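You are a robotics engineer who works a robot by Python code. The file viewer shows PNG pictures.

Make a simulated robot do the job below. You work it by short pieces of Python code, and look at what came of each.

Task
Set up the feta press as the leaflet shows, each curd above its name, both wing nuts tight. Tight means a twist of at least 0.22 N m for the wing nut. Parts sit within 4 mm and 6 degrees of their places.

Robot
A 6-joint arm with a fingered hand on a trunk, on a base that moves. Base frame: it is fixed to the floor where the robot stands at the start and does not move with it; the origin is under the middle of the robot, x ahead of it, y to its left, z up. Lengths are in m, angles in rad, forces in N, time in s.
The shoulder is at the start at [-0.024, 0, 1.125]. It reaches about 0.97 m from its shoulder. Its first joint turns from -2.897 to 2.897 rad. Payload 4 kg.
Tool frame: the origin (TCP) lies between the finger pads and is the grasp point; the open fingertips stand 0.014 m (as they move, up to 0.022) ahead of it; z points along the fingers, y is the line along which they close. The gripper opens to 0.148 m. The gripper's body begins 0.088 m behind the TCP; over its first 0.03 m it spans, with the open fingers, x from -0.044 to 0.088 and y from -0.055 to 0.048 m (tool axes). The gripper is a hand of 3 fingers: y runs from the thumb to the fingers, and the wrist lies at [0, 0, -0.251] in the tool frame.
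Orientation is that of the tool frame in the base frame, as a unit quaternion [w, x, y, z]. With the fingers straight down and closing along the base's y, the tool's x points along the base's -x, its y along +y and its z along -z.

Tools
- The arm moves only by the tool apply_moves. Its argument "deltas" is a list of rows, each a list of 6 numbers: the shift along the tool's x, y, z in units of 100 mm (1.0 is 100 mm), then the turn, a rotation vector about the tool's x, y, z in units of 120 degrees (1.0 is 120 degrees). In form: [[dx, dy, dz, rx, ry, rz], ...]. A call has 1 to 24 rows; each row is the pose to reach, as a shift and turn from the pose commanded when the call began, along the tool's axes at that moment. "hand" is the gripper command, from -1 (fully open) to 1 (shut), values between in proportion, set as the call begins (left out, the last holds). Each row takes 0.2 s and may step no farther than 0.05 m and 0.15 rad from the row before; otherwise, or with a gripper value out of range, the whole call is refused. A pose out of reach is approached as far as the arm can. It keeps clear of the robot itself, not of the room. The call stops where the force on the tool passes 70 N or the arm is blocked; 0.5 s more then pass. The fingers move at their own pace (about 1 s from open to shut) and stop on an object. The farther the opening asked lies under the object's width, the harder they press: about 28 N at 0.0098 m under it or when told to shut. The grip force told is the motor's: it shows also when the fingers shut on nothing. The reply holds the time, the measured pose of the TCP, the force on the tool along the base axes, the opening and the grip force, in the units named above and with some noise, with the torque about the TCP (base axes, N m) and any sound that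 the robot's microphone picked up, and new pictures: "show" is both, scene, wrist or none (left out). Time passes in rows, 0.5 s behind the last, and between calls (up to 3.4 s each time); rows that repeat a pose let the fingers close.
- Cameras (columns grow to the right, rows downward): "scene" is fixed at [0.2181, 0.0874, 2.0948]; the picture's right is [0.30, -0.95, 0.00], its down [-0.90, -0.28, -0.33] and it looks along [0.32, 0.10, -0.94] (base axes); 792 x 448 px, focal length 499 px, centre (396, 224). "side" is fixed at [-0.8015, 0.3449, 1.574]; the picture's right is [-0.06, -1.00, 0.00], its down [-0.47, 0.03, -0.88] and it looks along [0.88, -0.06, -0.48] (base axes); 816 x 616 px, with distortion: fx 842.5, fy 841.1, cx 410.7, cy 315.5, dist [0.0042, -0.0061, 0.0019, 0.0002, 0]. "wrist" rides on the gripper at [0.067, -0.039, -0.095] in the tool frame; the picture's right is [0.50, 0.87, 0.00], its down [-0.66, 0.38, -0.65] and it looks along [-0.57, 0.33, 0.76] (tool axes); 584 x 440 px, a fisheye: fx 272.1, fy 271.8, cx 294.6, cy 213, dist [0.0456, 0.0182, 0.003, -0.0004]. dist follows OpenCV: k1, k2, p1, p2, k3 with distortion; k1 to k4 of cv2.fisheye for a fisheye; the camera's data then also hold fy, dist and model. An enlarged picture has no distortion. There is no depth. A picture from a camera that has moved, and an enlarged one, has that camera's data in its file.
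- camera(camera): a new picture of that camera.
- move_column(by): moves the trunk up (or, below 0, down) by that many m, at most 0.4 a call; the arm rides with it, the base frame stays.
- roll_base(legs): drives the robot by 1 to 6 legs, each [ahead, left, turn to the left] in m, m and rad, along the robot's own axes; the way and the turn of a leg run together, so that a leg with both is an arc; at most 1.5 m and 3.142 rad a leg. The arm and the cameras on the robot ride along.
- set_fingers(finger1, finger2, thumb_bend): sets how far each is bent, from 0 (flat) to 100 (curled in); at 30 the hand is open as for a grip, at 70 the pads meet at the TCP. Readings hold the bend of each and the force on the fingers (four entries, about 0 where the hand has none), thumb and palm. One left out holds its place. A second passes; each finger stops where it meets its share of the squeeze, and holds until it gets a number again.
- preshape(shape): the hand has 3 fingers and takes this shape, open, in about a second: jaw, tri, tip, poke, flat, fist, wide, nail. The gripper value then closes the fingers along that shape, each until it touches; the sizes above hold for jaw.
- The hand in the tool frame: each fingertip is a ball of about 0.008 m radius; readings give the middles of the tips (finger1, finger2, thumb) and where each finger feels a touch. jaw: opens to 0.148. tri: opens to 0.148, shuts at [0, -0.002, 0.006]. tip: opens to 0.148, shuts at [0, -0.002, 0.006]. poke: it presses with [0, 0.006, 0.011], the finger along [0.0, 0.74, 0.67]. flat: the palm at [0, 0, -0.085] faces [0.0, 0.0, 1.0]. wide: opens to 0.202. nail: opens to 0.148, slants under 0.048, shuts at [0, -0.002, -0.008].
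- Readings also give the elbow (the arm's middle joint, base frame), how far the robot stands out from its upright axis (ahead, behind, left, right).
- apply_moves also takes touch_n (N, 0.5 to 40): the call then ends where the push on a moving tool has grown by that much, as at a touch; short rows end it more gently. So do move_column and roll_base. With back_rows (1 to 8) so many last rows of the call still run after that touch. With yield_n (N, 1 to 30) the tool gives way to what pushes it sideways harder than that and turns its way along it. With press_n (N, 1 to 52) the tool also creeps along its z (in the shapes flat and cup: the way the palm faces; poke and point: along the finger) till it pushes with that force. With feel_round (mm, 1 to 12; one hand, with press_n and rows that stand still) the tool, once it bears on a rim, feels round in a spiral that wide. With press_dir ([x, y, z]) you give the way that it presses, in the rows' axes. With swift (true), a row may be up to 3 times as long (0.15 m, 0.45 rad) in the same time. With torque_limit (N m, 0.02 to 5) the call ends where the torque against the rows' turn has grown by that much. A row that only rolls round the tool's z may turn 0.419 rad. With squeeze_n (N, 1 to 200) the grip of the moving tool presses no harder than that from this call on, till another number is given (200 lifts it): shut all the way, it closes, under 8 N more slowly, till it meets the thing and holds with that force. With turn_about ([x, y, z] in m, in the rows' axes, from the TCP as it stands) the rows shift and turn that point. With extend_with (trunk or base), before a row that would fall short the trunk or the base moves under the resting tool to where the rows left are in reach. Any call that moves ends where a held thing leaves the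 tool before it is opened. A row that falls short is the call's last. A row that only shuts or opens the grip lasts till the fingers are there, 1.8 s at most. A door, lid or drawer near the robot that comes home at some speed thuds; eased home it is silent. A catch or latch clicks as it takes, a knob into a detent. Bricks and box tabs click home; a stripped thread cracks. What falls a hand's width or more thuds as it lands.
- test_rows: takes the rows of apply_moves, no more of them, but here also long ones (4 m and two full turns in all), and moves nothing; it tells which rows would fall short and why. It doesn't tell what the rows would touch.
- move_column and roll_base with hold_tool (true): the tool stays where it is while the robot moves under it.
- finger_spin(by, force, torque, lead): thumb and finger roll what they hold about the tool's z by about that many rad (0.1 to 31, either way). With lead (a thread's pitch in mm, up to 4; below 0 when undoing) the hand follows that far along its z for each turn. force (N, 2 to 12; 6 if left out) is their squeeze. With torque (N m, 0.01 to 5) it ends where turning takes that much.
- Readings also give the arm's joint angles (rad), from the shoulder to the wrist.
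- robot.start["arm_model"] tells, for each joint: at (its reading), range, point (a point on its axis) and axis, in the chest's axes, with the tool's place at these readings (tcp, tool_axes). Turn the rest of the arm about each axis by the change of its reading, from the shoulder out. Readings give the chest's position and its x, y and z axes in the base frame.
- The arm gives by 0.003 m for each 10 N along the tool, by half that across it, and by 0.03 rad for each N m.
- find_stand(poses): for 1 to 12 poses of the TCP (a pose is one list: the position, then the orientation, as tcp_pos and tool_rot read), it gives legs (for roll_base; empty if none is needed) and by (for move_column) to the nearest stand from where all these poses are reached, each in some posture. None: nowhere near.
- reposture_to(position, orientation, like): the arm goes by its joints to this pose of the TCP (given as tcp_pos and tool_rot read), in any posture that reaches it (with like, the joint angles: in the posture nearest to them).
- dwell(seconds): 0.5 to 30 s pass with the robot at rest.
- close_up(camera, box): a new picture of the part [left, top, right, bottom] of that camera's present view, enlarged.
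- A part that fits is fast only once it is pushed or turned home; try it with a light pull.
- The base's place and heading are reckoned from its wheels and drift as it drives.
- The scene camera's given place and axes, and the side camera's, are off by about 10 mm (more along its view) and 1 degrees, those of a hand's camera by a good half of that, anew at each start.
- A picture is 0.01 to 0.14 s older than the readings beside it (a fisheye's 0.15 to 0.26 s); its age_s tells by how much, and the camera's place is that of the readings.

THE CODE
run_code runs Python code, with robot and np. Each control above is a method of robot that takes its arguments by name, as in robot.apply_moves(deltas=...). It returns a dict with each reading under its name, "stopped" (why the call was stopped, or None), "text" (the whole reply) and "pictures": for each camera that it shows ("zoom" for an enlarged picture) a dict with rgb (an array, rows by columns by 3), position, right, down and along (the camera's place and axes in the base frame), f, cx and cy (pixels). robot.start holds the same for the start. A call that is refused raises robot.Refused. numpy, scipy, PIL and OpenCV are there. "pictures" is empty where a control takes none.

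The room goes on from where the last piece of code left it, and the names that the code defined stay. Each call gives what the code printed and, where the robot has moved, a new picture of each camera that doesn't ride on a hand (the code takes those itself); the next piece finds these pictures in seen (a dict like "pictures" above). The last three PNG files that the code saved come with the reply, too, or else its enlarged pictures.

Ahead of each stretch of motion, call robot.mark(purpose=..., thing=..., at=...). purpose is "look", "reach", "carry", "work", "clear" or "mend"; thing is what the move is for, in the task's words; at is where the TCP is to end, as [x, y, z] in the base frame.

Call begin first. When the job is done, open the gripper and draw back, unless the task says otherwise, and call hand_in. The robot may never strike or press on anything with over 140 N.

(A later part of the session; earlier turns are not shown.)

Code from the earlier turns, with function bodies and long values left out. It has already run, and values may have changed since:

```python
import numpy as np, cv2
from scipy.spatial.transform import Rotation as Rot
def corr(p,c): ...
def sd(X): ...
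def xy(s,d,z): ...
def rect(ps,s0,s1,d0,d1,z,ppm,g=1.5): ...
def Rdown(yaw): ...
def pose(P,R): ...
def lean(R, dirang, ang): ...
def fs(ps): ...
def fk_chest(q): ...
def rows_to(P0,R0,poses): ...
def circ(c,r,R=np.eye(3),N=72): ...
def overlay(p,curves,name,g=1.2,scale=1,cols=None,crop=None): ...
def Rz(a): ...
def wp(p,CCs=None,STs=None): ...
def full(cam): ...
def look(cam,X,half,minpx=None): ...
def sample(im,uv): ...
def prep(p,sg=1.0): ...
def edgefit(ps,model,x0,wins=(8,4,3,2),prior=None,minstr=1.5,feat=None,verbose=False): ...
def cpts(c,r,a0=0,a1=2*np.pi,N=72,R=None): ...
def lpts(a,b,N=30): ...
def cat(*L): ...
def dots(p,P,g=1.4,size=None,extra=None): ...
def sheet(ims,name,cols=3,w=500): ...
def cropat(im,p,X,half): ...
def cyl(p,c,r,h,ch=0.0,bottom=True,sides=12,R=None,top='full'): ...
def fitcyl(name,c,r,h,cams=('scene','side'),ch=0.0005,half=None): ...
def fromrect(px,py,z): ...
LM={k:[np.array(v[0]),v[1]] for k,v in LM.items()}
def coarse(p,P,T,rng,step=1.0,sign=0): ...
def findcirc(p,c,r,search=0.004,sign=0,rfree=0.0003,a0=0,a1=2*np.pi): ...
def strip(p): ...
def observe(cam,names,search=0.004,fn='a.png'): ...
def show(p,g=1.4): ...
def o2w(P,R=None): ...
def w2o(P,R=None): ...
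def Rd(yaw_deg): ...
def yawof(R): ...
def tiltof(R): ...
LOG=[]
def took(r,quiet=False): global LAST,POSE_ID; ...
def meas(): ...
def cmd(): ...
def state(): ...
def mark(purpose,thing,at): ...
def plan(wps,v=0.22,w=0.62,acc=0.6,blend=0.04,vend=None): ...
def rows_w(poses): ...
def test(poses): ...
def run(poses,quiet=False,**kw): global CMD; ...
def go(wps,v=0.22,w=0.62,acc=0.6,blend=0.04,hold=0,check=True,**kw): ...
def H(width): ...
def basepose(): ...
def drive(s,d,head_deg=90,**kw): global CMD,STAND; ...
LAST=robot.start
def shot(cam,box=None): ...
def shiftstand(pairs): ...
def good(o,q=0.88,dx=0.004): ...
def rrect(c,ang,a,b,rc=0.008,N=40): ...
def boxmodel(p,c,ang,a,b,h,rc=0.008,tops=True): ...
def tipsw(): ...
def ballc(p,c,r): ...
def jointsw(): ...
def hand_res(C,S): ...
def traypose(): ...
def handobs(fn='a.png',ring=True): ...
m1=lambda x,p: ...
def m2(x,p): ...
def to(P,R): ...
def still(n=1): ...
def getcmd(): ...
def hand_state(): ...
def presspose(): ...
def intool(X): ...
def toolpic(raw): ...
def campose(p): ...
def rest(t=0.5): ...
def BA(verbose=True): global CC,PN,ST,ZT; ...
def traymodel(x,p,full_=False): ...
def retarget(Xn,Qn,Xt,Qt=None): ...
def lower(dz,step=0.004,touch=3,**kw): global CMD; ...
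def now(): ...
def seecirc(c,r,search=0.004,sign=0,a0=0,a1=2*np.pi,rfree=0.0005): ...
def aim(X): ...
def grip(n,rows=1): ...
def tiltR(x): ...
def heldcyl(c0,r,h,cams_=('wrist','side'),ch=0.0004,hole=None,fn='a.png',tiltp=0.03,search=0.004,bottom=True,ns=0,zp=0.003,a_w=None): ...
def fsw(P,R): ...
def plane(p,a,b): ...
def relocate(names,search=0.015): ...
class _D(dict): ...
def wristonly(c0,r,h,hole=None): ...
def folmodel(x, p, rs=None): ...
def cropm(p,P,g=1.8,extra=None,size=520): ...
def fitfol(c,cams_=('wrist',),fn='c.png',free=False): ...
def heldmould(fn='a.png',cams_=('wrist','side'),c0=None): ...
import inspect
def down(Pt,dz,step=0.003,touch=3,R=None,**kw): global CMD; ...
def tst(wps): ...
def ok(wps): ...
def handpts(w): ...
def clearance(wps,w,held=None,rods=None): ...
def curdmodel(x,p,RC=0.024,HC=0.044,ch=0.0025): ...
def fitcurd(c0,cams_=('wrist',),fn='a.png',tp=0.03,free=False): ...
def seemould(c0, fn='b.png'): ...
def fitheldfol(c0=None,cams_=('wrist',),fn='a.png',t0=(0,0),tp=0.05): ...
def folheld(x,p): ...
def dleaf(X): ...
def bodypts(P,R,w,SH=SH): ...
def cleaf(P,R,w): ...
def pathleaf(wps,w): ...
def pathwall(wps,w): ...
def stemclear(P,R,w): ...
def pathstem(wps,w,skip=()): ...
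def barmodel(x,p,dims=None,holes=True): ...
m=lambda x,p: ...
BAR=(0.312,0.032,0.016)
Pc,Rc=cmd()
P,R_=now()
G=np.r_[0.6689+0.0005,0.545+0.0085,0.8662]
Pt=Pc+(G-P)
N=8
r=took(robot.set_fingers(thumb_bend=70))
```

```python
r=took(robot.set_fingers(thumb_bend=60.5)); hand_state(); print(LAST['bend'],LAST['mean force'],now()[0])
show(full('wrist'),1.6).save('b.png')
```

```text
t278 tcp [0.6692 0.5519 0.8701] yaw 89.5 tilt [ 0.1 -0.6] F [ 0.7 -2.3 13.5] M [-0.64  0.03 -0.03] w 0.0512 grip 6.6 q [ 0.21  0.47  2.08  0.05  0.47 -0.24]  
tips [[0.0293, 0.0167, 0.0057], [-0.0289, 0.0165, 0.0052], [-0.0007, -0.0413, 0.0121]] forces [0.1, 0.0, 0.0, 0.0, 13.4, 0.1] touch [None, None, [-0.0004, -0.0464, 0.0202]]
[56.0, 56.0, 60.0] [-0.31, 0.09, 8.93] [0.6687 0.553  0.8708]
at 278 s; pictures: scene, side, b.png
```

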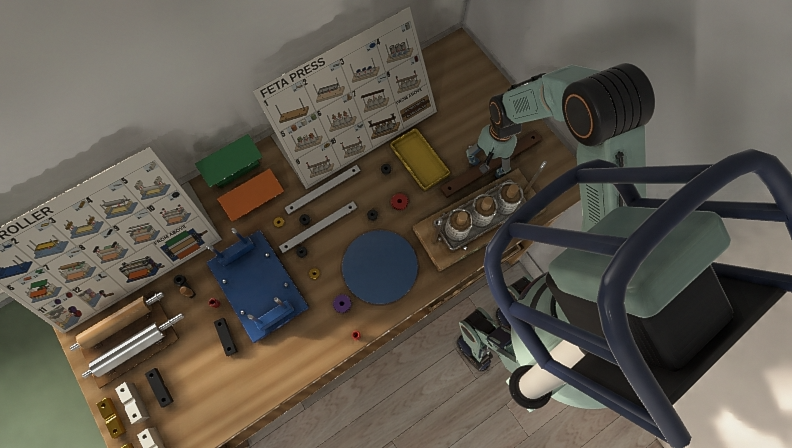

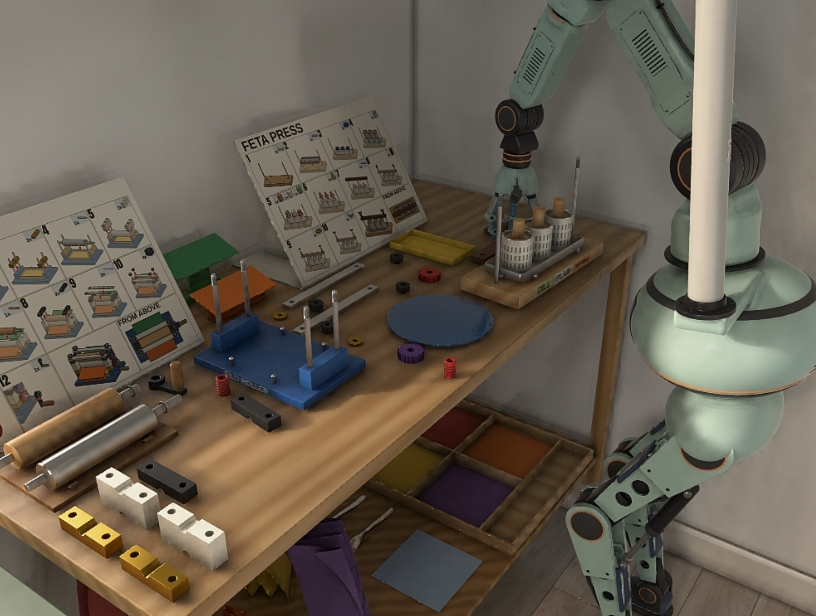

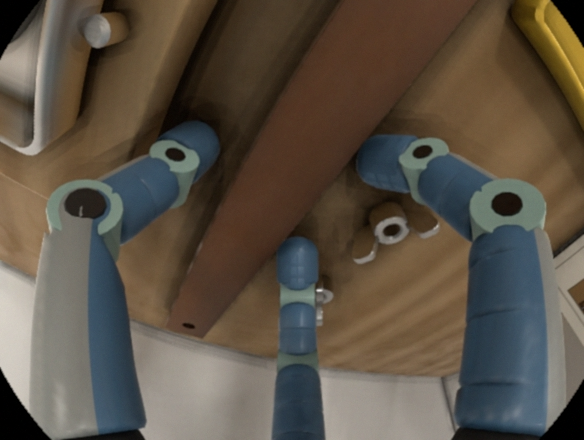

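```python
r=run(still(1),hand=H(0.062)); hand_state(); print(LAST['shape'],LAST['bend'])
last=None
for i,l in enumerate(LOG):
    try:
        if l['finger_force']>3:
            key=round(l['width'],2)
            if key!=last: print(i,l['t'],l['shape'],l['width'],l['finger_force'],l['bend'],l['fingertips'],l['finger forces'])
            last=key
        else: last=None
    except Exception as e: print(i,e); break
```

```text
t279 tcp [0.6684 0.5529 0.865 ] yaw 89.6 tilt [0.1 0.1] F [-0.4 -0.   0.3] M [0.   0.01 0.05] w 0.0631 grip 0.1 q [ 0.21  0.48  2.09  0.06  0.44 -0.25]  
tips [[0.0337, 0.0187, 0.0064], [-0.0336, 0.0195, 0.0066], [-0.0002, -0.0392, 0.0054]] forces [0.0, 0.0, 0.0, 0.0, 0.0, 0.0] touch None
jaw [53.0, 53.0, 53.0]
3 11.3 jaw 0.0963 20.3 [53.0, 48.0, 38.0] [[0.0303, 0.0296, 0.0042], [-0.0381, 0.0304, 0.0075], [-0.0001, -0.0693, 0.0058]] [14.0, 8.1, 0.0, 0.0, 20.8, 0.0]
7 17.6 jaw 0.0929 12.7 [48.0, 47.0, 40.0] [[0.0396, 0.0293, 0.0058], [-0.0404, 0.0292, 0.0061], [0.0005, -0.07, 0.0051]] [10.2, 10.1, 0.0, 0.0, 18.9, 0.1]
21 39.5 jaw 0.0463 10.4 [58.0, 57.0, 58.0] [[0.0261, 0.0148, 0.0053], [-0.0281, 0.0164, 0.0047], [-0.001, -0.0286, 0.0061]] [3.3, 3.2, 0.0, 0.0, 3.7, 0.0]
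27 50.3 jaw 0.0447 10.4 [59.0, 58.0, 58.0] [[0.0248, 0.0138, 0.0046], [-0.0272, 0.0152, 0.0049], [-0.0004, -0.0293, 0.0053]] [6.5, 10.3, 0.0, 0.0, 9.9, 0.1]
33 59.5 jaw 0.0444 10.9 [58.0, 58.0, 58.0] [[0.0256, 0.0156, 0.0059], [-0.0254, 0.0154, 0.0057], [-0.0001, -0.0282, 0.0058]] [7.0, 7.4, 0.0, 0.0, 6.4, 0.0]
37 65.7 jaw 0.0 10.1 [70.0, 70.0, 70.0] [[0.0058, 0.0051, 0.0071], [-0.0065, 0.0035, 0.0065], [0.0004, -0.0058, 0.0056]] [0.0, 0.1, 0.0, 0.0, 0.0, 0.0]
53 85.4 jaw 0.0437 3.4 [58.0, 57.0, 58.0] [[0.0261, 0.0152, 0.007], [-0.0273, 0.0155, 0.0068], [-0.0004, -0.0315, 0.0062]] [1.4, 1.8, 0.0, 0.0, 1.8, 0.1]
58 89.5 jaw 0.0457 7.7 [59.0, 59.0, 57.0] [[0.0251, 0.0131, 0.0054], [-0.0245, 0.0148, 0.0055], [-0.0004, -0.0315, 0.0062]] [6.2, 6.8, 0.0, 0.1, 7.2, 0.0]
73 115.0 jaw 0.045 3.3 [58.0, 57.0, 58.0] [[0.0276, 0.0157, 0.0071], [-0.0276, 0.016, 0.0059], [0.0008, -0.028, 0.0057]] [5.9, 5.2, 0.0, 0.1, 8.2, 0.1]
74 115.7 jaw 0.046 8.6 [58.0, 58.0, 58.0] [[0.0253, 0.0149, 0.0047], [-0.0253, 0.0161, 0.0052], [-0.0003, -0.0276, 0.005]] [10.2, 8.9, 0.0, 0.0, 11.9, 0.1]
79 120.0 jaw 0.0446 4.1 [58.0, 58.0, 59.0] [[0.0267, 0.0165, 0.0063], [-0.0272, 0.016, 0.0066], [-0.0002, -0.0293, 0.0053]] [2.7, 3.1, 0.0, 0.0, 2.5, 0.1]
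85 125.8 jaw 0.0457 7.0 [58.0, 58.0, 58.0] [[0.026, 0.0153, 0.0055], [-0.0261, 0.0148, 0.0047], [0.0003, -0.0275, 0.0051]] [5.8, 5.5, 0.0, 0.0, 5.3, 0.0]
88 131.8 jaw 0.0444 6.9 [58.0, 58.0, 59.0] [[0.026, 0.0153, 0.0055], [-0.0261, 0.0148, 0.0047], [-0.0001, -0.028, 0.0055]] [6.4, 6.9, 0.1, 0.1, 3.9, 0.1]
94 140.2 jaw 0.0543 9.8 [55.0, 56.0, 56.0] [[0.031, 0.0177, 0.0054], [-0.0308, 0.0172, 0.0047], [0.0003, -0.0339, 0.0057]] [8.8, 8.8, 0.1, 0.1, 9.1, 0.1]
98 146.7 jaw 0.055 9.9 [55.0, 56.0, 55.0] [[0.0311, 0.0169, 0.0054], [-0.0293, 0.0162, 0.0056], [0.0, -0.0339, 0.0055]] [9.3, 8.3, 0.0, 0.0, 9.8, 0.1]
104 154.5 jaw 0.0539 9.6 [55.0, 55.0, 56.0] [[0.0317, 0.0185, 0.0059], [-0.0298, 0.0182, 0.0064], [0.0005, -0.0342, 0.0064]] [8.2, 8.5, 0.2, 0.0, 8.6, 0.1]
116 171.0 jaw 0.054 10.1 [55.0, 56.0, 56.0] [[0.0305, 0.0169, 0.006], [-0.0304, 0.0172, 0.006], [-0.0006, -0.0335, 0.0064]] [8.4, 8.1, 0.1, 0.0, 7.3, 0.0]
126 186.3 jaw 0.0439 5.7 [59.0, 59.0, 58.0] [[0.0253, 0.0148, 0.0065], [-0.0254, 0.0133, 0.0066], [-0.0005, -0.0297, 0.0052]] [5.1, 5.0, 0.1, 0.1, 4.2, 0.0]
136 199.7 jaw 0.0428 5.8 [59.0, 59.0, 58.0] [[0.0247, 0.014, 0.0059], [-0.0255, 0.0136, 0.0056], [0.0002, -0.03, 0.0056]] [4.6, 3.8, 0.1, 0.0, 4.2, 0.0]
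144 213.1 jaw 0.0412 6.4 [58.0, 58.0, 60.0] [[0.0259, 0.015, 0.0059], [-0.0263, 0.0148, 0.0054], [0.0007, -0.0285, 0.0057]] [5.4, 4.3, 0.0, 0.0, 5.1, 0.0]
152 226.3 jaw 0.0192 7.8 [65.0, 66.0, 65.0] [[0.0147, 0.0078, 0.0048], [-0.0137, 0.0077, 0.0058], [-0.0005, -0.0156, 0.005]] [7.3, 6.9, 0.1, 0.1, 6.9, 0.0]
161 239.4 jaw 0.0187 8.1 [65.0, 65.0, 65.0] [[0.0156, 0.0084, 0.0052], [-0.0151, 0.0081, 0.0051], [-0.0009, -0.016, 0.0065]] [5.2, 4.8, 0.0, 0.1, 4.8, 0.0]
170 255.3 jaw 0.0186 7.3 [65.0, 65.0, 66.0] [[0.0165, 0.0091, 0.0059], [-0.0152, 0.0089, 0.005], [-0.0004, -0.0143, 0.0061]] [5.8, 5.4, 0.0, 0.1, 5.5, 0.0]
181 272.6 jaw 0.0379 6.4 [65.0, 61.0, 56.0] [[0.0135, 0.0099, 0.007], [-0.0209, 0.0124, 0.006], [0.0, -0.0362, 0.0059]] [5.6, 0.1, 0.0, 0.1, 1.6, 0.0]
185 276.5 fingers 0.0394 8.7 [56.0, 56.0, 66.0] [[0.0291, 0.0176, 0.0064], [-0.0299, 0.0167, 0.006], [0.0, -0.0263, 0.0126]] [1.5, 0.6, 0.0, 0.0, 15.5, 0.0]
186 277.8 fingers 0.0512 6.6 [56.0, 56.0, 60.0] [[0.0293, 0.0167, 0.0057], [-0.0289, 0.0165, 0.0052], [-0.0007, -0.0413, 0.0121]] [0.1, 0.0, 0.0, 0.0, 13.4, 0.1]
at 279 s; pictures: scene, side
```

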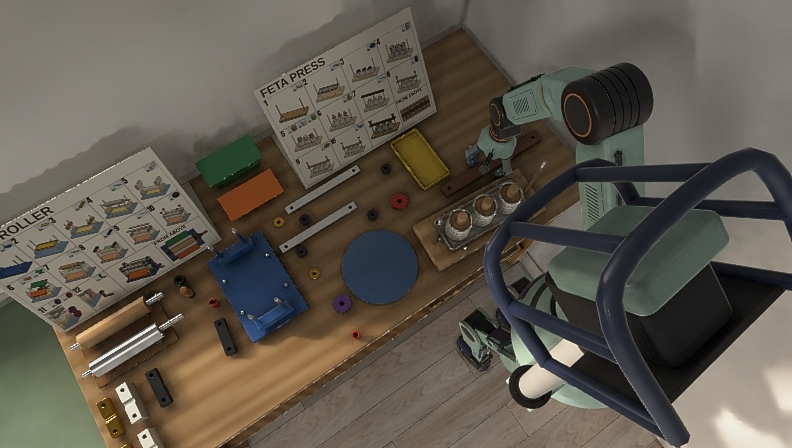

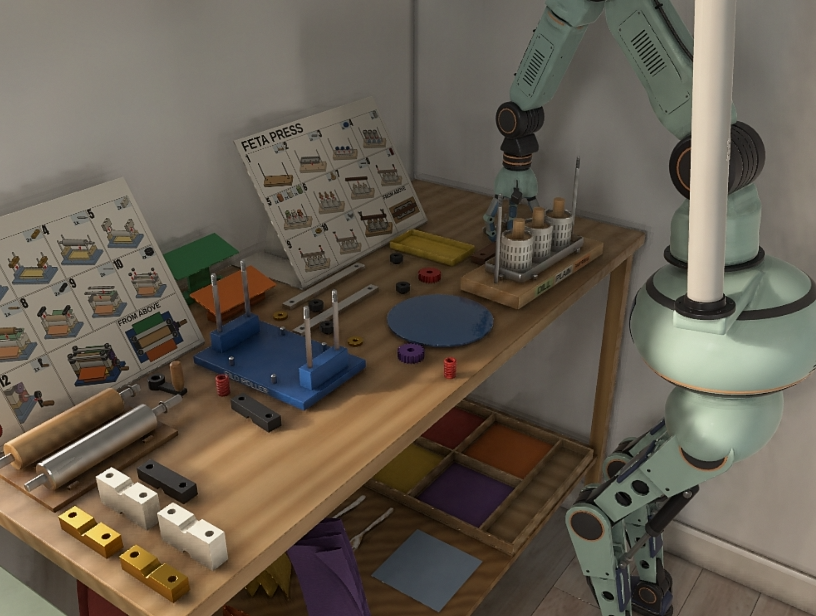

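```python
def fitbar(x0,views,tp=0.0003,fn='a.png',wins=(14,9,6,4,3,2),prior=None):
    ps=[wp(p) for p in (look(cm,X,h) for cm,X,h in views) if p is not None]
    x,inf=edgefit(ps,barmodel,x0,wins=wins,prior=prior or [.004,.004,.002,.02,tp,tp],minstr=1.0)
    sheet([dots(p,barmodel(x,p)[0],1.6) for p in ps],fn,3,520)
    P,R=now(); print('bar',x[:3],np.degrees(x[3:]),'inl %.2f'%inf['inl'],'in tool',R.T@(x[:3]-P)*1e3); return x
x=fitbar(np.r_[0.669,0.550,0.8651,-0.0068,0,0],[('wrist',[0.63,0.55,0.865],0.04),('wrist',[0.79,0.55,0.86],0.04),('scene',[0.55,0.55,0.86],0.05),('scene',[0.79,0.55,0.86],0.05)])
mark('mend','bar',cmd()[0])
grip(10); print(LAST['bend'])
rest(); hand_state(); show(full('wrist'),1.6).save('b.png'); print(now()[0])
```

```text
bar [0.6702 0.5479 0.8671] [-0.2088  0.001   0.5387] inl 0.22 in tool [-1.3645 -6.6707 -1.5712]
t282 tcp [0.6682 0.5535 0.8644] yaw 89.5 tilt [-0.   0.1] F [-0.3 -0.7  1. ] M [-0.05  0.01  0.03] w 0.0341 grip 9.7 q [ 0.21  0.48  2.09  0.06  0.44 -0.25]  
tips [[0.0019, 0.0081, 0.0036], [-0.0122, 0.0076, 0.0016], [0.0002, -0.035, 0.0062]] forces [8.7, 3.7, 0.0, 0.0, 10.3, 0.0] touch [[0.0015, 0.0034, 0.0043], [-0.0087, 0.0043, 0.0023], [0.0007, -0.0302, 0.0055]]
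[71.0, 68.0, 55.0]
t282 tcp [0.6681 0.5537 0.8644] yaw 89.5 tilt [0. 0.] F [ 0.5 -1.2  0.8] M [-0.04 -0.01  0.05] w 0.0338 grip 9.8 q [ 0.21  0.48  2.09  0.06  0.44 -0.25]  
tips [[0.0019, 0.0081, 0.0036], [-0.0111, 0.0085, 0.0031], [0.0002, -0.035, 0.0062]] forces [9.4, 4.2, 0.0, 0.0, 11.2, 0.0] touch [[0.001, 0.0028, 0.0044], [-0.0088, 0.0046, 0.0027], [0.0003, -0.0305, 0.0065]]
[0.6688 0.5544 0.8658]
at 282 s; pictures: scene, side, a.png, b.png
```

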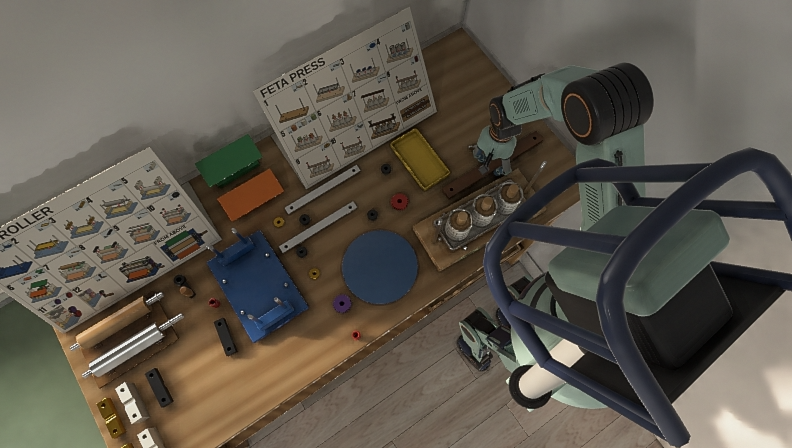

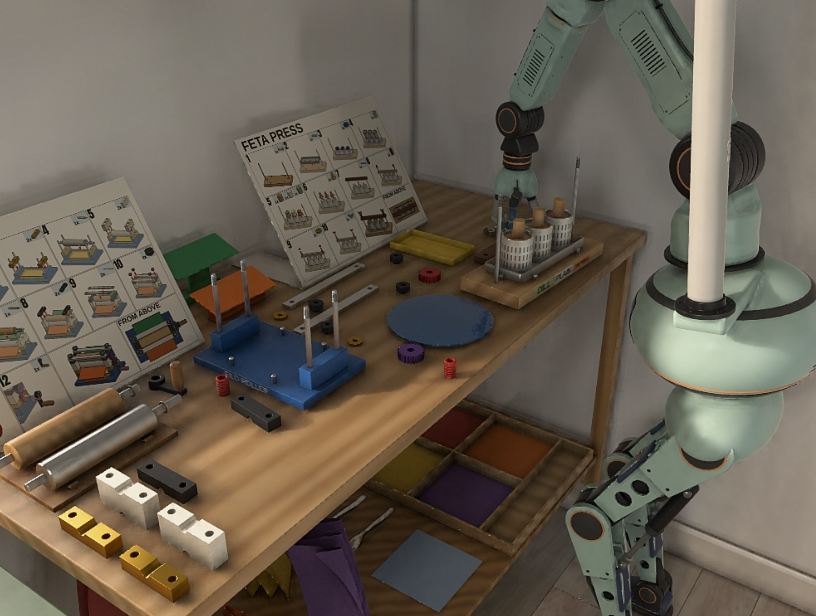

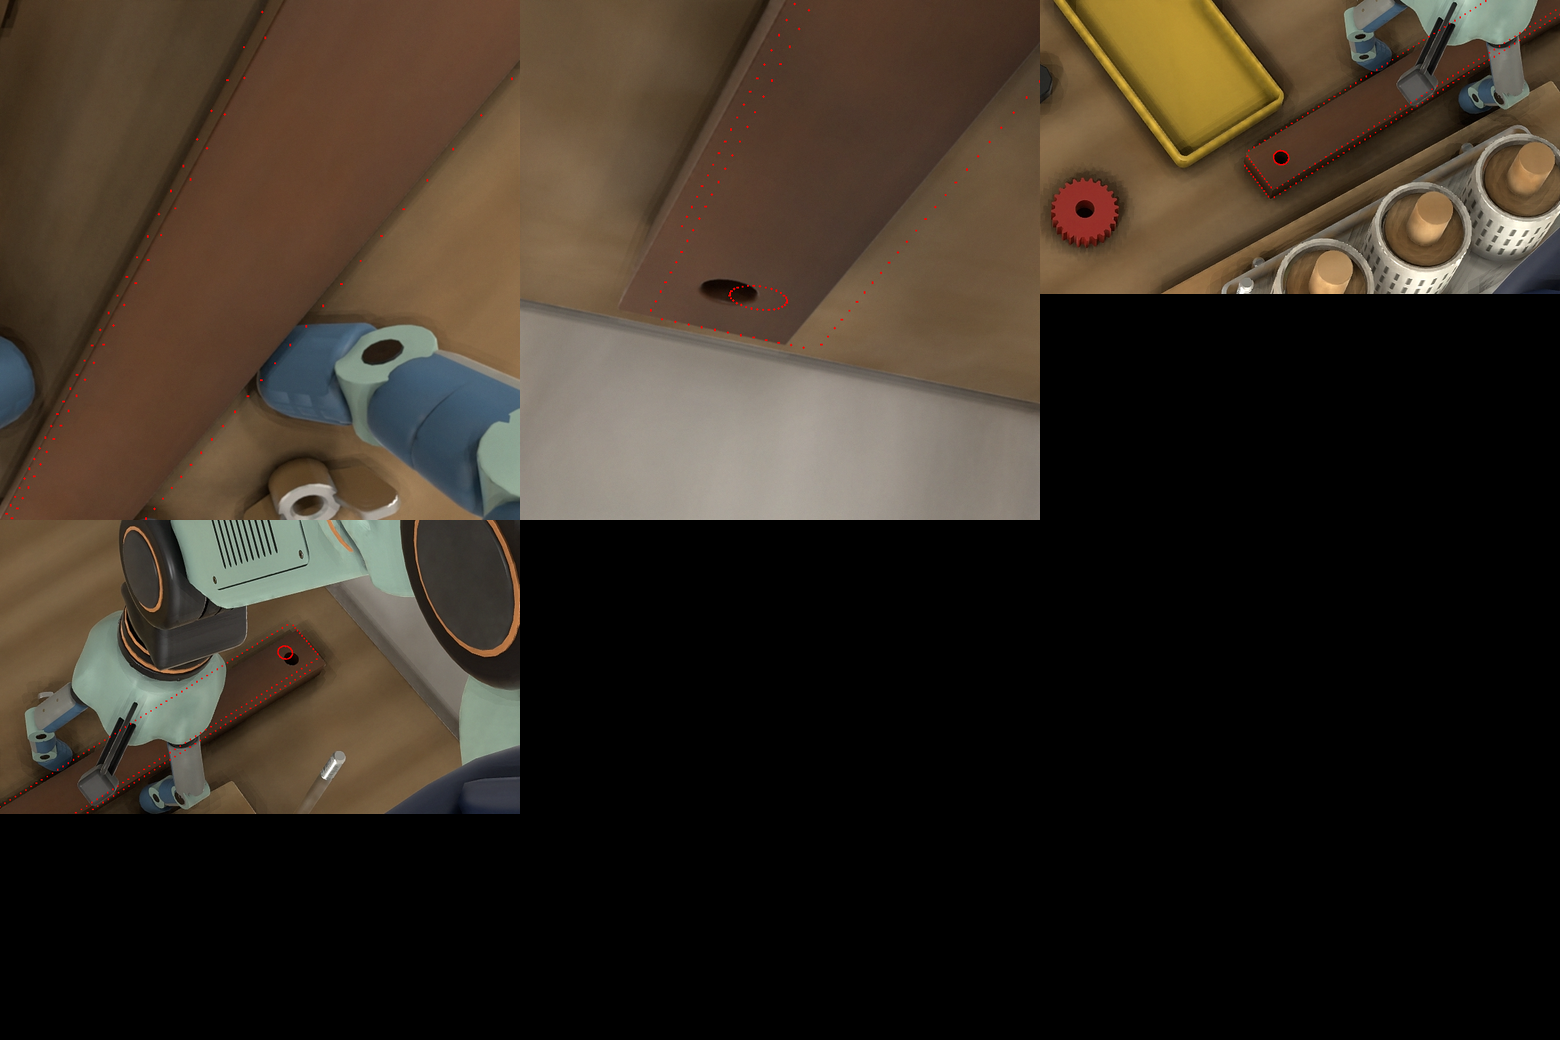

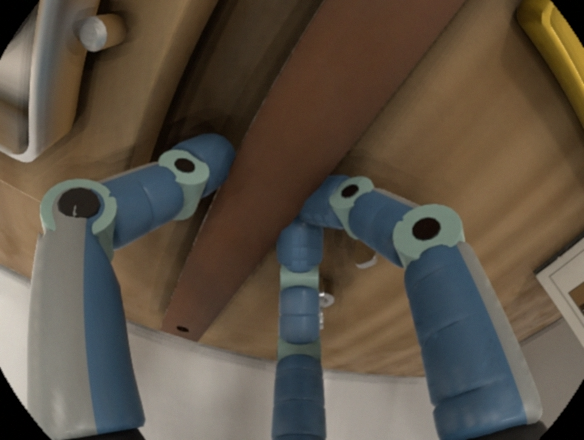

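```python
Pc,Rc=cmd()
mark('carry','bar',[0.546,0.45,1.0])
r=run([(Pc+[0,0,dz],Rc) for dz in (0.003,0.008,0.015,0.022)],squeeze_n=14)
hand_state()
rest(); hand_state()
P,R_=now()
x0=np.r_[0.6695,0.5415,0.8651+0.022,np.radians(-0.8),0,0]
views=[('wrist',[0.64,0.542,0.887],0.04),('wrist',[0.79,0.542,0.885],0.04),('scene',[0.55,0.542,0.885],0.05),('scene',[0.79,0.542,0.885],0.05),('side',[0.54,0.542,0.885],0.04)]
x=fitbar(x0,views,tp=0.05,wins=(25,16,10,6,4,3,2))
show(full('wrist'),1.6).save('b.png')
```

```text
t284 tcp [0.6685 0.5533 0.8872] yaw 89.6 tilt [0.2 0.2] F [-1.  -0.7 -1.2] M [0.04 0.01 0.01] w 0.0339 grip 14.1 q [ 0.21  0.43  2.09  0.06  0.49 -0.25]  
tips [[0.0008, 0.0073, 0.0042], [-0.0107, 0.0067, 0.0025], [0.0, -0.0361, 0.0055]] forces [14.5, 6.7, 0.0, 0.0, 16.3, 0.0] touch [[-0.0001, 0.0019, 0.0044], [-0.009, 0.0031, 0.0031], [0.0, -0.0311, 0.0063]]
t284 tcp [0.6684 0.5532 0.887 ] yaw 89.6 tilt [0.2 0.2] F [-0.3 -1.2 -1.2] M [0.   0.01 0.03] w 0.0328 grip 13.8 q [ 0.21  0.43  2.09  0.06  0.49 -0.25]  
tips [[0.0008, 0.0063, 0.0035], [-0.0107, 0.0067, 0.0025], [0.0, -0.0361, 0.0055]] forces [14.5, 6.6, 0.1, 0.0, 16.9, 0.0] touch [[0.0008, 0.0026, 0.0046], [-0.0083, 0.0034, 0.0023], [-0.0003, -0.0316, 0.0068]]
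bar [0.6734 0.5392 0.8874] [-3.1044  1.993   0.2292] inl 0.36 in tool [ -4.7764 -14.7294  -0.2396]
at 284 s; pictures: scene, side, a.png, b.png
```

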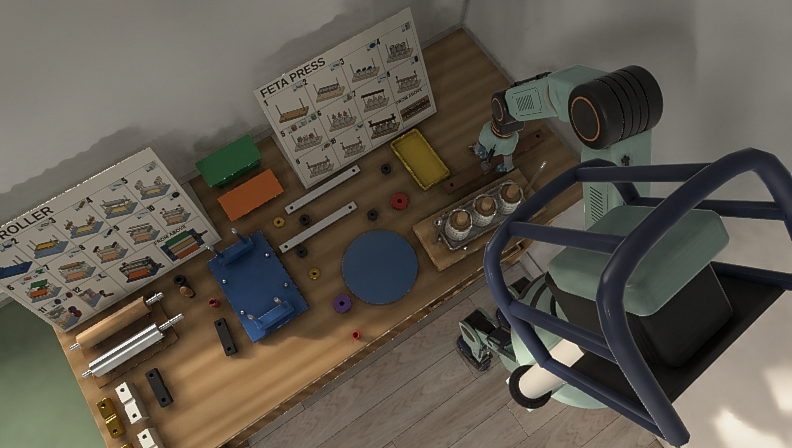

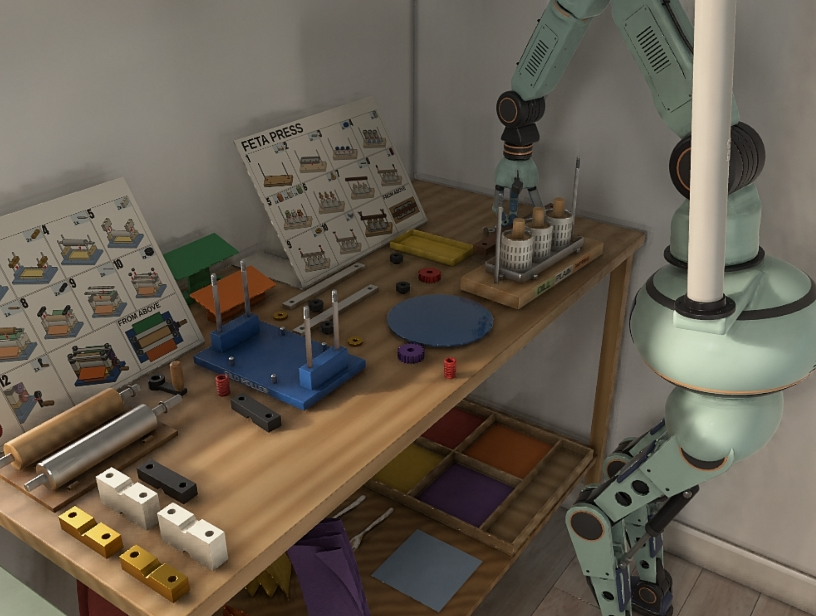

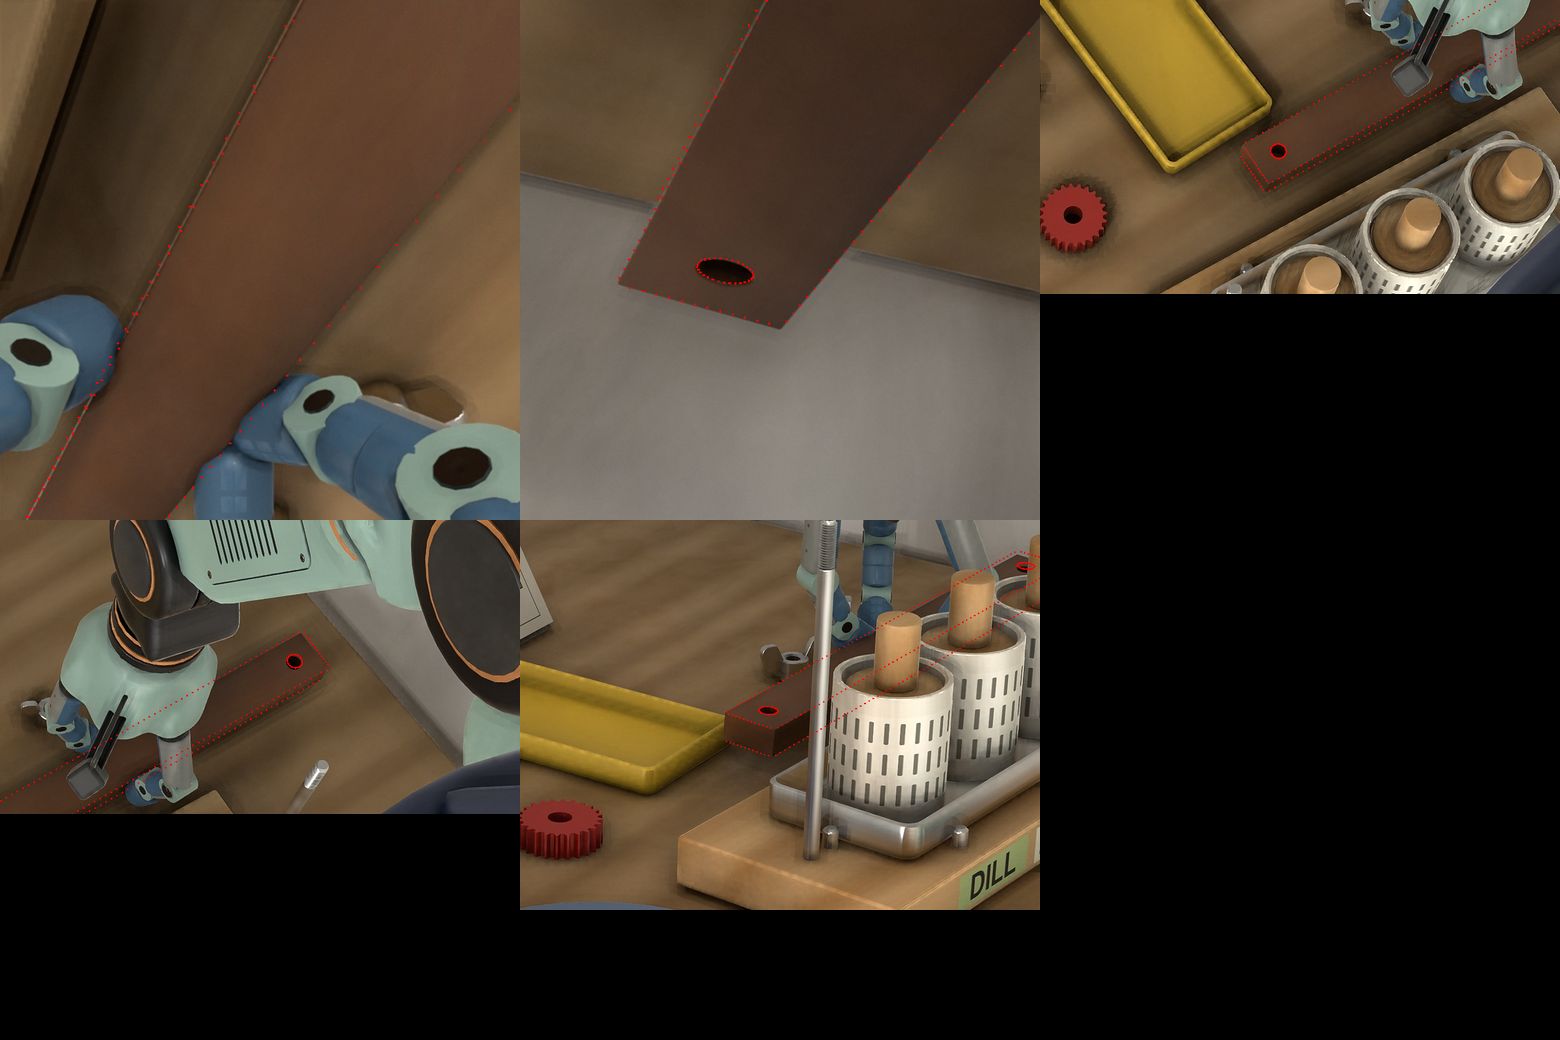

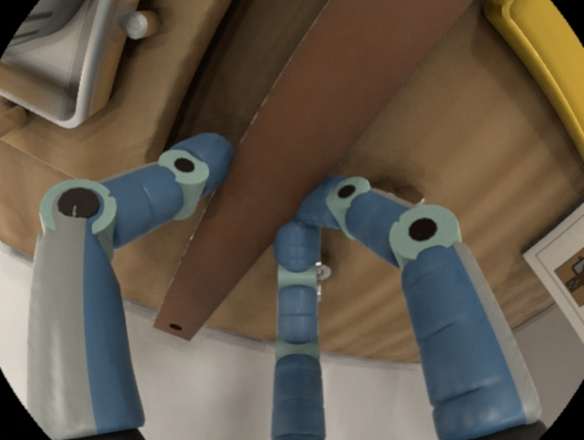

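```python
def Qbar(x): return Rz(x[3])@Rot.from_rotvec([x[4],x[5],0]).as_matrix()
rL,rR=LM['rL'][0],LM['rR'][0]; rc=(rL+rR)/2; ra=np.arctan2(*(rR-rL)[[1,0]]); print(rc,np.degrees(ra))
xb=x.copy(); xb[4]*=0.7
Pt,Rt=retarget(x[:3],Qbar(xb),np.r_[rc[:2],1.0543+0.016+0.010],Rz(ra)); Pc,Rc=cmd(); print(Pt,yawof(Rt),tiltof(Rt))
P,R_=now(); Bl=R_.T@(x[:3]-P); Ql=R_.T@Qbar(x)
go([(np.array([Pc[0]-0.02,Pc[1],1.0]),Rc),(np.array([0.60,0.545,1.10]),Rt),(np.r_[Pt[:2],1.10],Rt),(Pt,Rt)],v=0.15,acc=0.4,blend=0.02)
rest(); hand_state()
def barguess():
    P,R_=now(); Q=R_@Ql; a=np.arctan2(Q[1,0],Q[0,0]); return np.r_[P+R_@Bl,a,Rot.from_matrix(Rz(-a)@Q).as_rotvec()[:2]]
x0=barguess(); z=x0[2]
views=[('wrist',[0.52,0.44,z],0.04),('wrist',[0.67,0.428,z],0.035),('scene',[0.42,0.447,z],0.04),('scene',[0.67,0.428,z],0.04),('side',[0.42,0.447,z-0.012],0.03),('side',[0.68,0.428,z-0.012],0.03)]
x=fitbar(x0,views,tp=0.05,wins=(20,14,10,6,4,3,2))
show(full('wrist'),1.6).save('b.png')
```

```text
[0.5462 0.4374 1.0543] -4.4754843666248645
[0.5414 0.4507 1.0791] 88.22694694941161 [ 0.1196 -1.4086]
t287 tcp [0.5424 0.4499 1.0792] yaw 88.3 tilt [ 0.2 -1.4] F [ 0.2  0.3 -0.8] M [ 0.02  0.03 -0.02] w 0.0334 grip 14.3 q [-0.13 -0.18  2.23 -0.02  0.98  0.18]  
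t288 tcp [0.5423 0.4499 1.0789] yaw 88.3 tilt [ 0.2 -1.4] F [ 0.3 -0.  -1.6] M [ 0.02  0.04 -0.01] w 0.0334 grip 14.0 q [-0.13 -0.18  2.23 -0.02  0.98  0.18]  
tips [[0.0008, 0.0063, 0.0035], [-0.0121, 0.0057, 0.0022], [0.0, -0.0361, 0.0055]] forces [13.9, 7.2, 0.1, 0.0, 18.1, 0.1] touch [[0.0009, 0.0009, 0.005], [-0.0104, 0.0017, 0.0049], [0.0002, -0.0324, 0.0057]]
Traceback (most recent call last):
  File "code136", line 12, in <module>
    x=fitbar(x0,views,tp=0.05,wins=(20,14,10,6,4,3,2))
  File "code134", line 3, in fitbar
    x,inf=edgefit(ps,barmodel,x0,wins=wins,prior=prior or [.004,.004,.002,.02,tp,tp],minstr=1.0)
          ~~~~~~~^^^^^^^^^^^^^^^^^^^^^^^^^^^^^^^^^^^^^^^^^^^^^^^^^^^^^^^^^^^^^^^^^^^^^^^^^^^^^^^
ValueError: operands could not be broadcast together with shapes (224,2) (294,2)
at 288 s; pictures: scene, side, 1617_zoom.png, 1619_zoom.png, 1620_zoom.png
```

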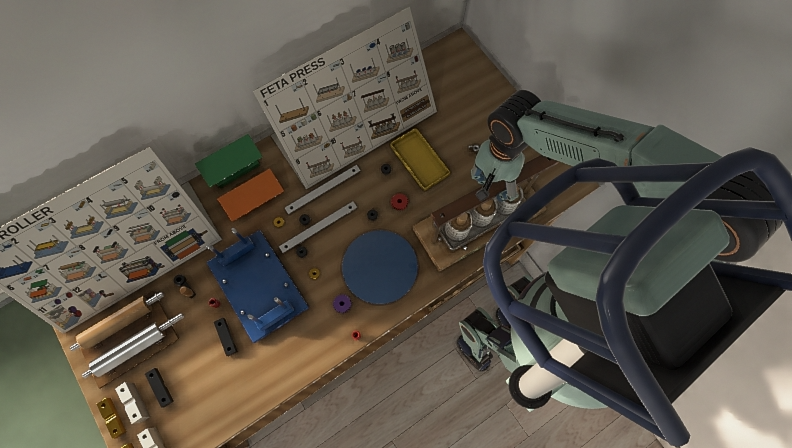

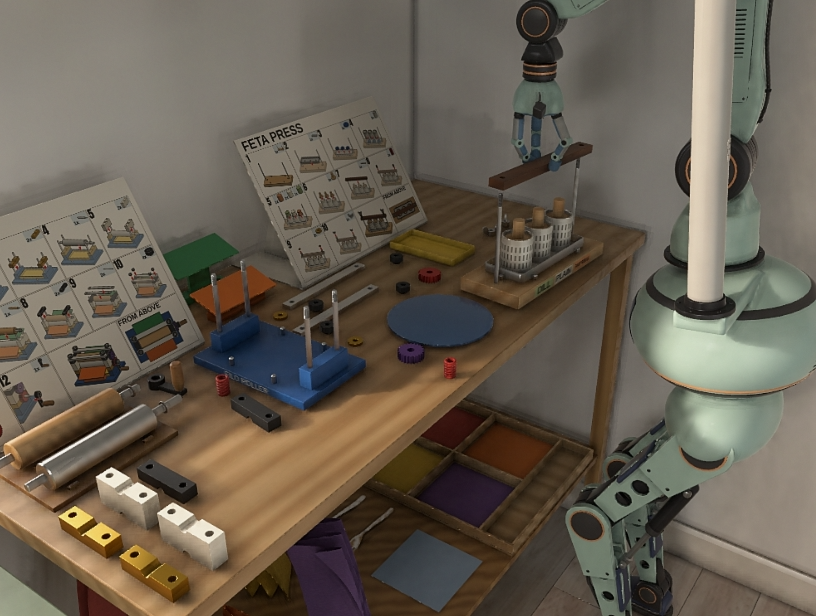

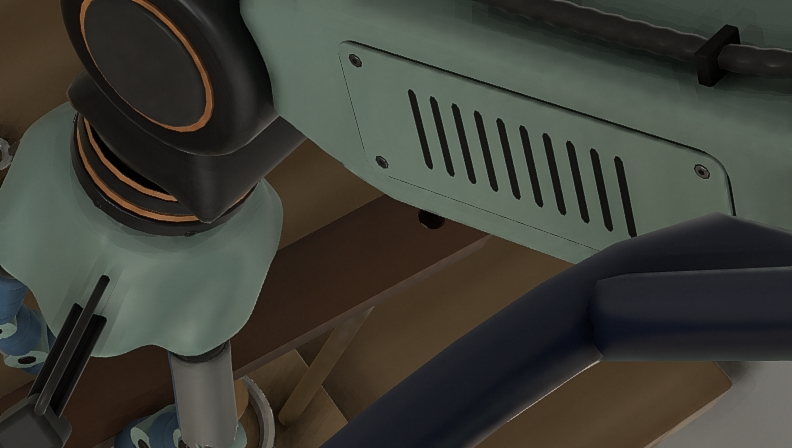

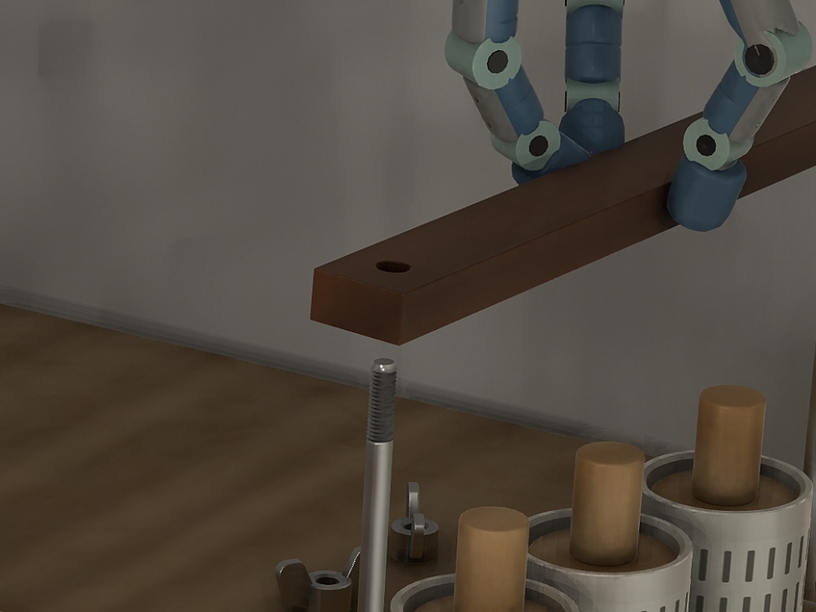

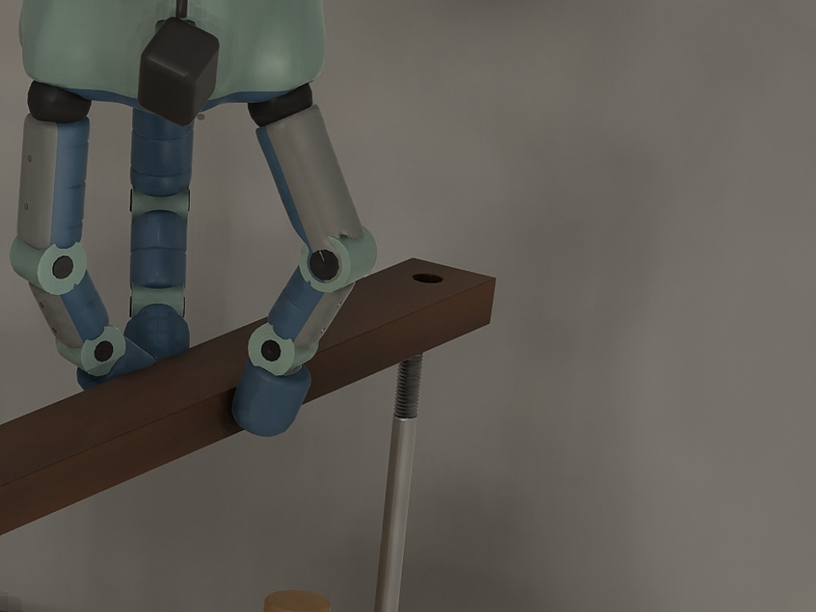

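```python
def barmodel(x,p,dims=None,holes=True):
    L_,W_,T_=dims or BAR; c=x[:3]; Q=Qbar(x); u,v,z=Q.T
    if 'vis' not in p: p['vis']=Q.T@(p['position']-c)
    cam=p['vis']; L=[]
    for sg in (-1,1):
        L.append(lpts(c-u*L_/2*0.99+sg*v*W_/2,c+u*L_/2*0.99+sg*v*W_/2,120))
        if sg*cam[1]>W_/2+0.012: L.append(lpts(c-u*L_/2*0.99+sg*v*W_/2-z*T_,c+u*L_/2*0.99+sg*v*W_/2-z*T_,120))
        L.append(lpts(c+sg*u*L_/2-v*W_*0.42,c+sg*u*L_/2+v*W_*0.42,16))
        if sg*cam[0]>L_/2: L.append(lpts(c+sg*u*L_/2-v*W_*0.42-z*T_,c+sg*u*L_/2+v*W_*0.42-z*T_,16))
        if holes: L.append(cpts(c+sg*u*0.138,0.005,N=36,R=Q))
    for su,sv in ((-1,-1),(-1,1),(1,-1),(1,1)):
        if su*cam[0]>L_/2 or sv*cam[1]>W_/2+0.012:
            k=c+su*u*L_/2+sv*v*W_/2; L.append(lpts(k-z*0.002,k-z*(T_-0.002),10))
    return cat(*L)
def holes(x):
    Q=Qbar(x); return [x[:3]+sg*Q[:,0]*0.138-Q[:,2]*0.016 for sg in (-1,1)]
def rodmodel(x,p,top=True,z0=0.90,z1=1.025):
    c=np.r_[x[:2],1.0543]; v=p['position']-c; a=np.arctan2(v[1],v[0]); L=[]
    for sg in (-1,1):
        o_=0.004*np.array([np.cos(a+sg*np.pi/2),np.sin(a+sg*np.pi/2),0]); L.append(lpts(np.r_[c[:2],z0]+o_,np.r_[c[:2],z1]+o_,50))
    return cat(*L)
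def rodlat(p,c):
    v=np.r_[c[:2],1.0]-p['position']; n=np.array([-v[1],v[0]]); n/=np.linalg.norm(n)
    m=lambda y,p: rodmodel(c[:2]+n*y[0],p,z0=0.975)
    y,inf=edgefit([p],m,[0.0],wins=(8,5,3,2),prior=[.003],minstr=1.0); return y[0],n,inf['inl'],m(y,p)[0]
x0=barguess(); z=x0[2]
views=[('wrist',[0.52,0.44,z],0.04),('wrist',[0.67,0.428,z-0.02],0.045),('scene',[0.42,0.447,z],0.04),('scene',[0.67,0.428,z],0.04),('side',[0.42,0.447,z-0.03],0.03),('side',[0.68,0.428,z-0.03],0.03)]
x=fitbar(x0,views,tp=0.05,wins=(20,14,10,6,4,3,2)); print(x0)
print('holes',holes(x),'rods',rL,rR)
ims=[]
for cm,c in (('wrist',rR),('side',rL),('side',rR),('scene',rL),('scene',rR)):
    p=wp(look(cm,np.r_[c[:2],1.01],0.045)); y,n,q,pts=rodlat(p,c); print(cm,c[:2],'lateral %.2f mm along'%(y*1e3),n,q); ims.append(cropm(p,pts))
sheet(ims,'b.png',3,520)
```

```text
bar [0.5471 0.4355 1.0805] [-4.7435  0.1939  1.3095] inl 0.41 in tool [ -6.0072 -16.2727  -0.6124]
[ 0.5459  0.4371  1.0801 -0.0781  0.0072  0.0001]
holes [array([0.4092, 0.447 , 1.0676]), array([0.6842, 0.4242, 1.0613])] rods [0.4088 0.4482 1.0543] [0.6836 0.4267 1.0543]
wrist [0.6836 0.4267] lateral 0.00 mm along [-0.0235  0.9997] 0.01
side [0.4088 0.4482] lateral -0.05 mm along [-0.4751  0.8799] 0.98
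side [0.6836 0.4267] lateral -0.06 mm along [-0.3935  0.9193] 1.01
scene [0.4088 0.4482] lateral -0.19 mm along [-0.629   0.7774] 0.64
scene [0.6836 0.4267] lateral -0.15 mm along [-0.3516  0.9361] 0.41
at 288 s; pictures: a.png, b.png
```

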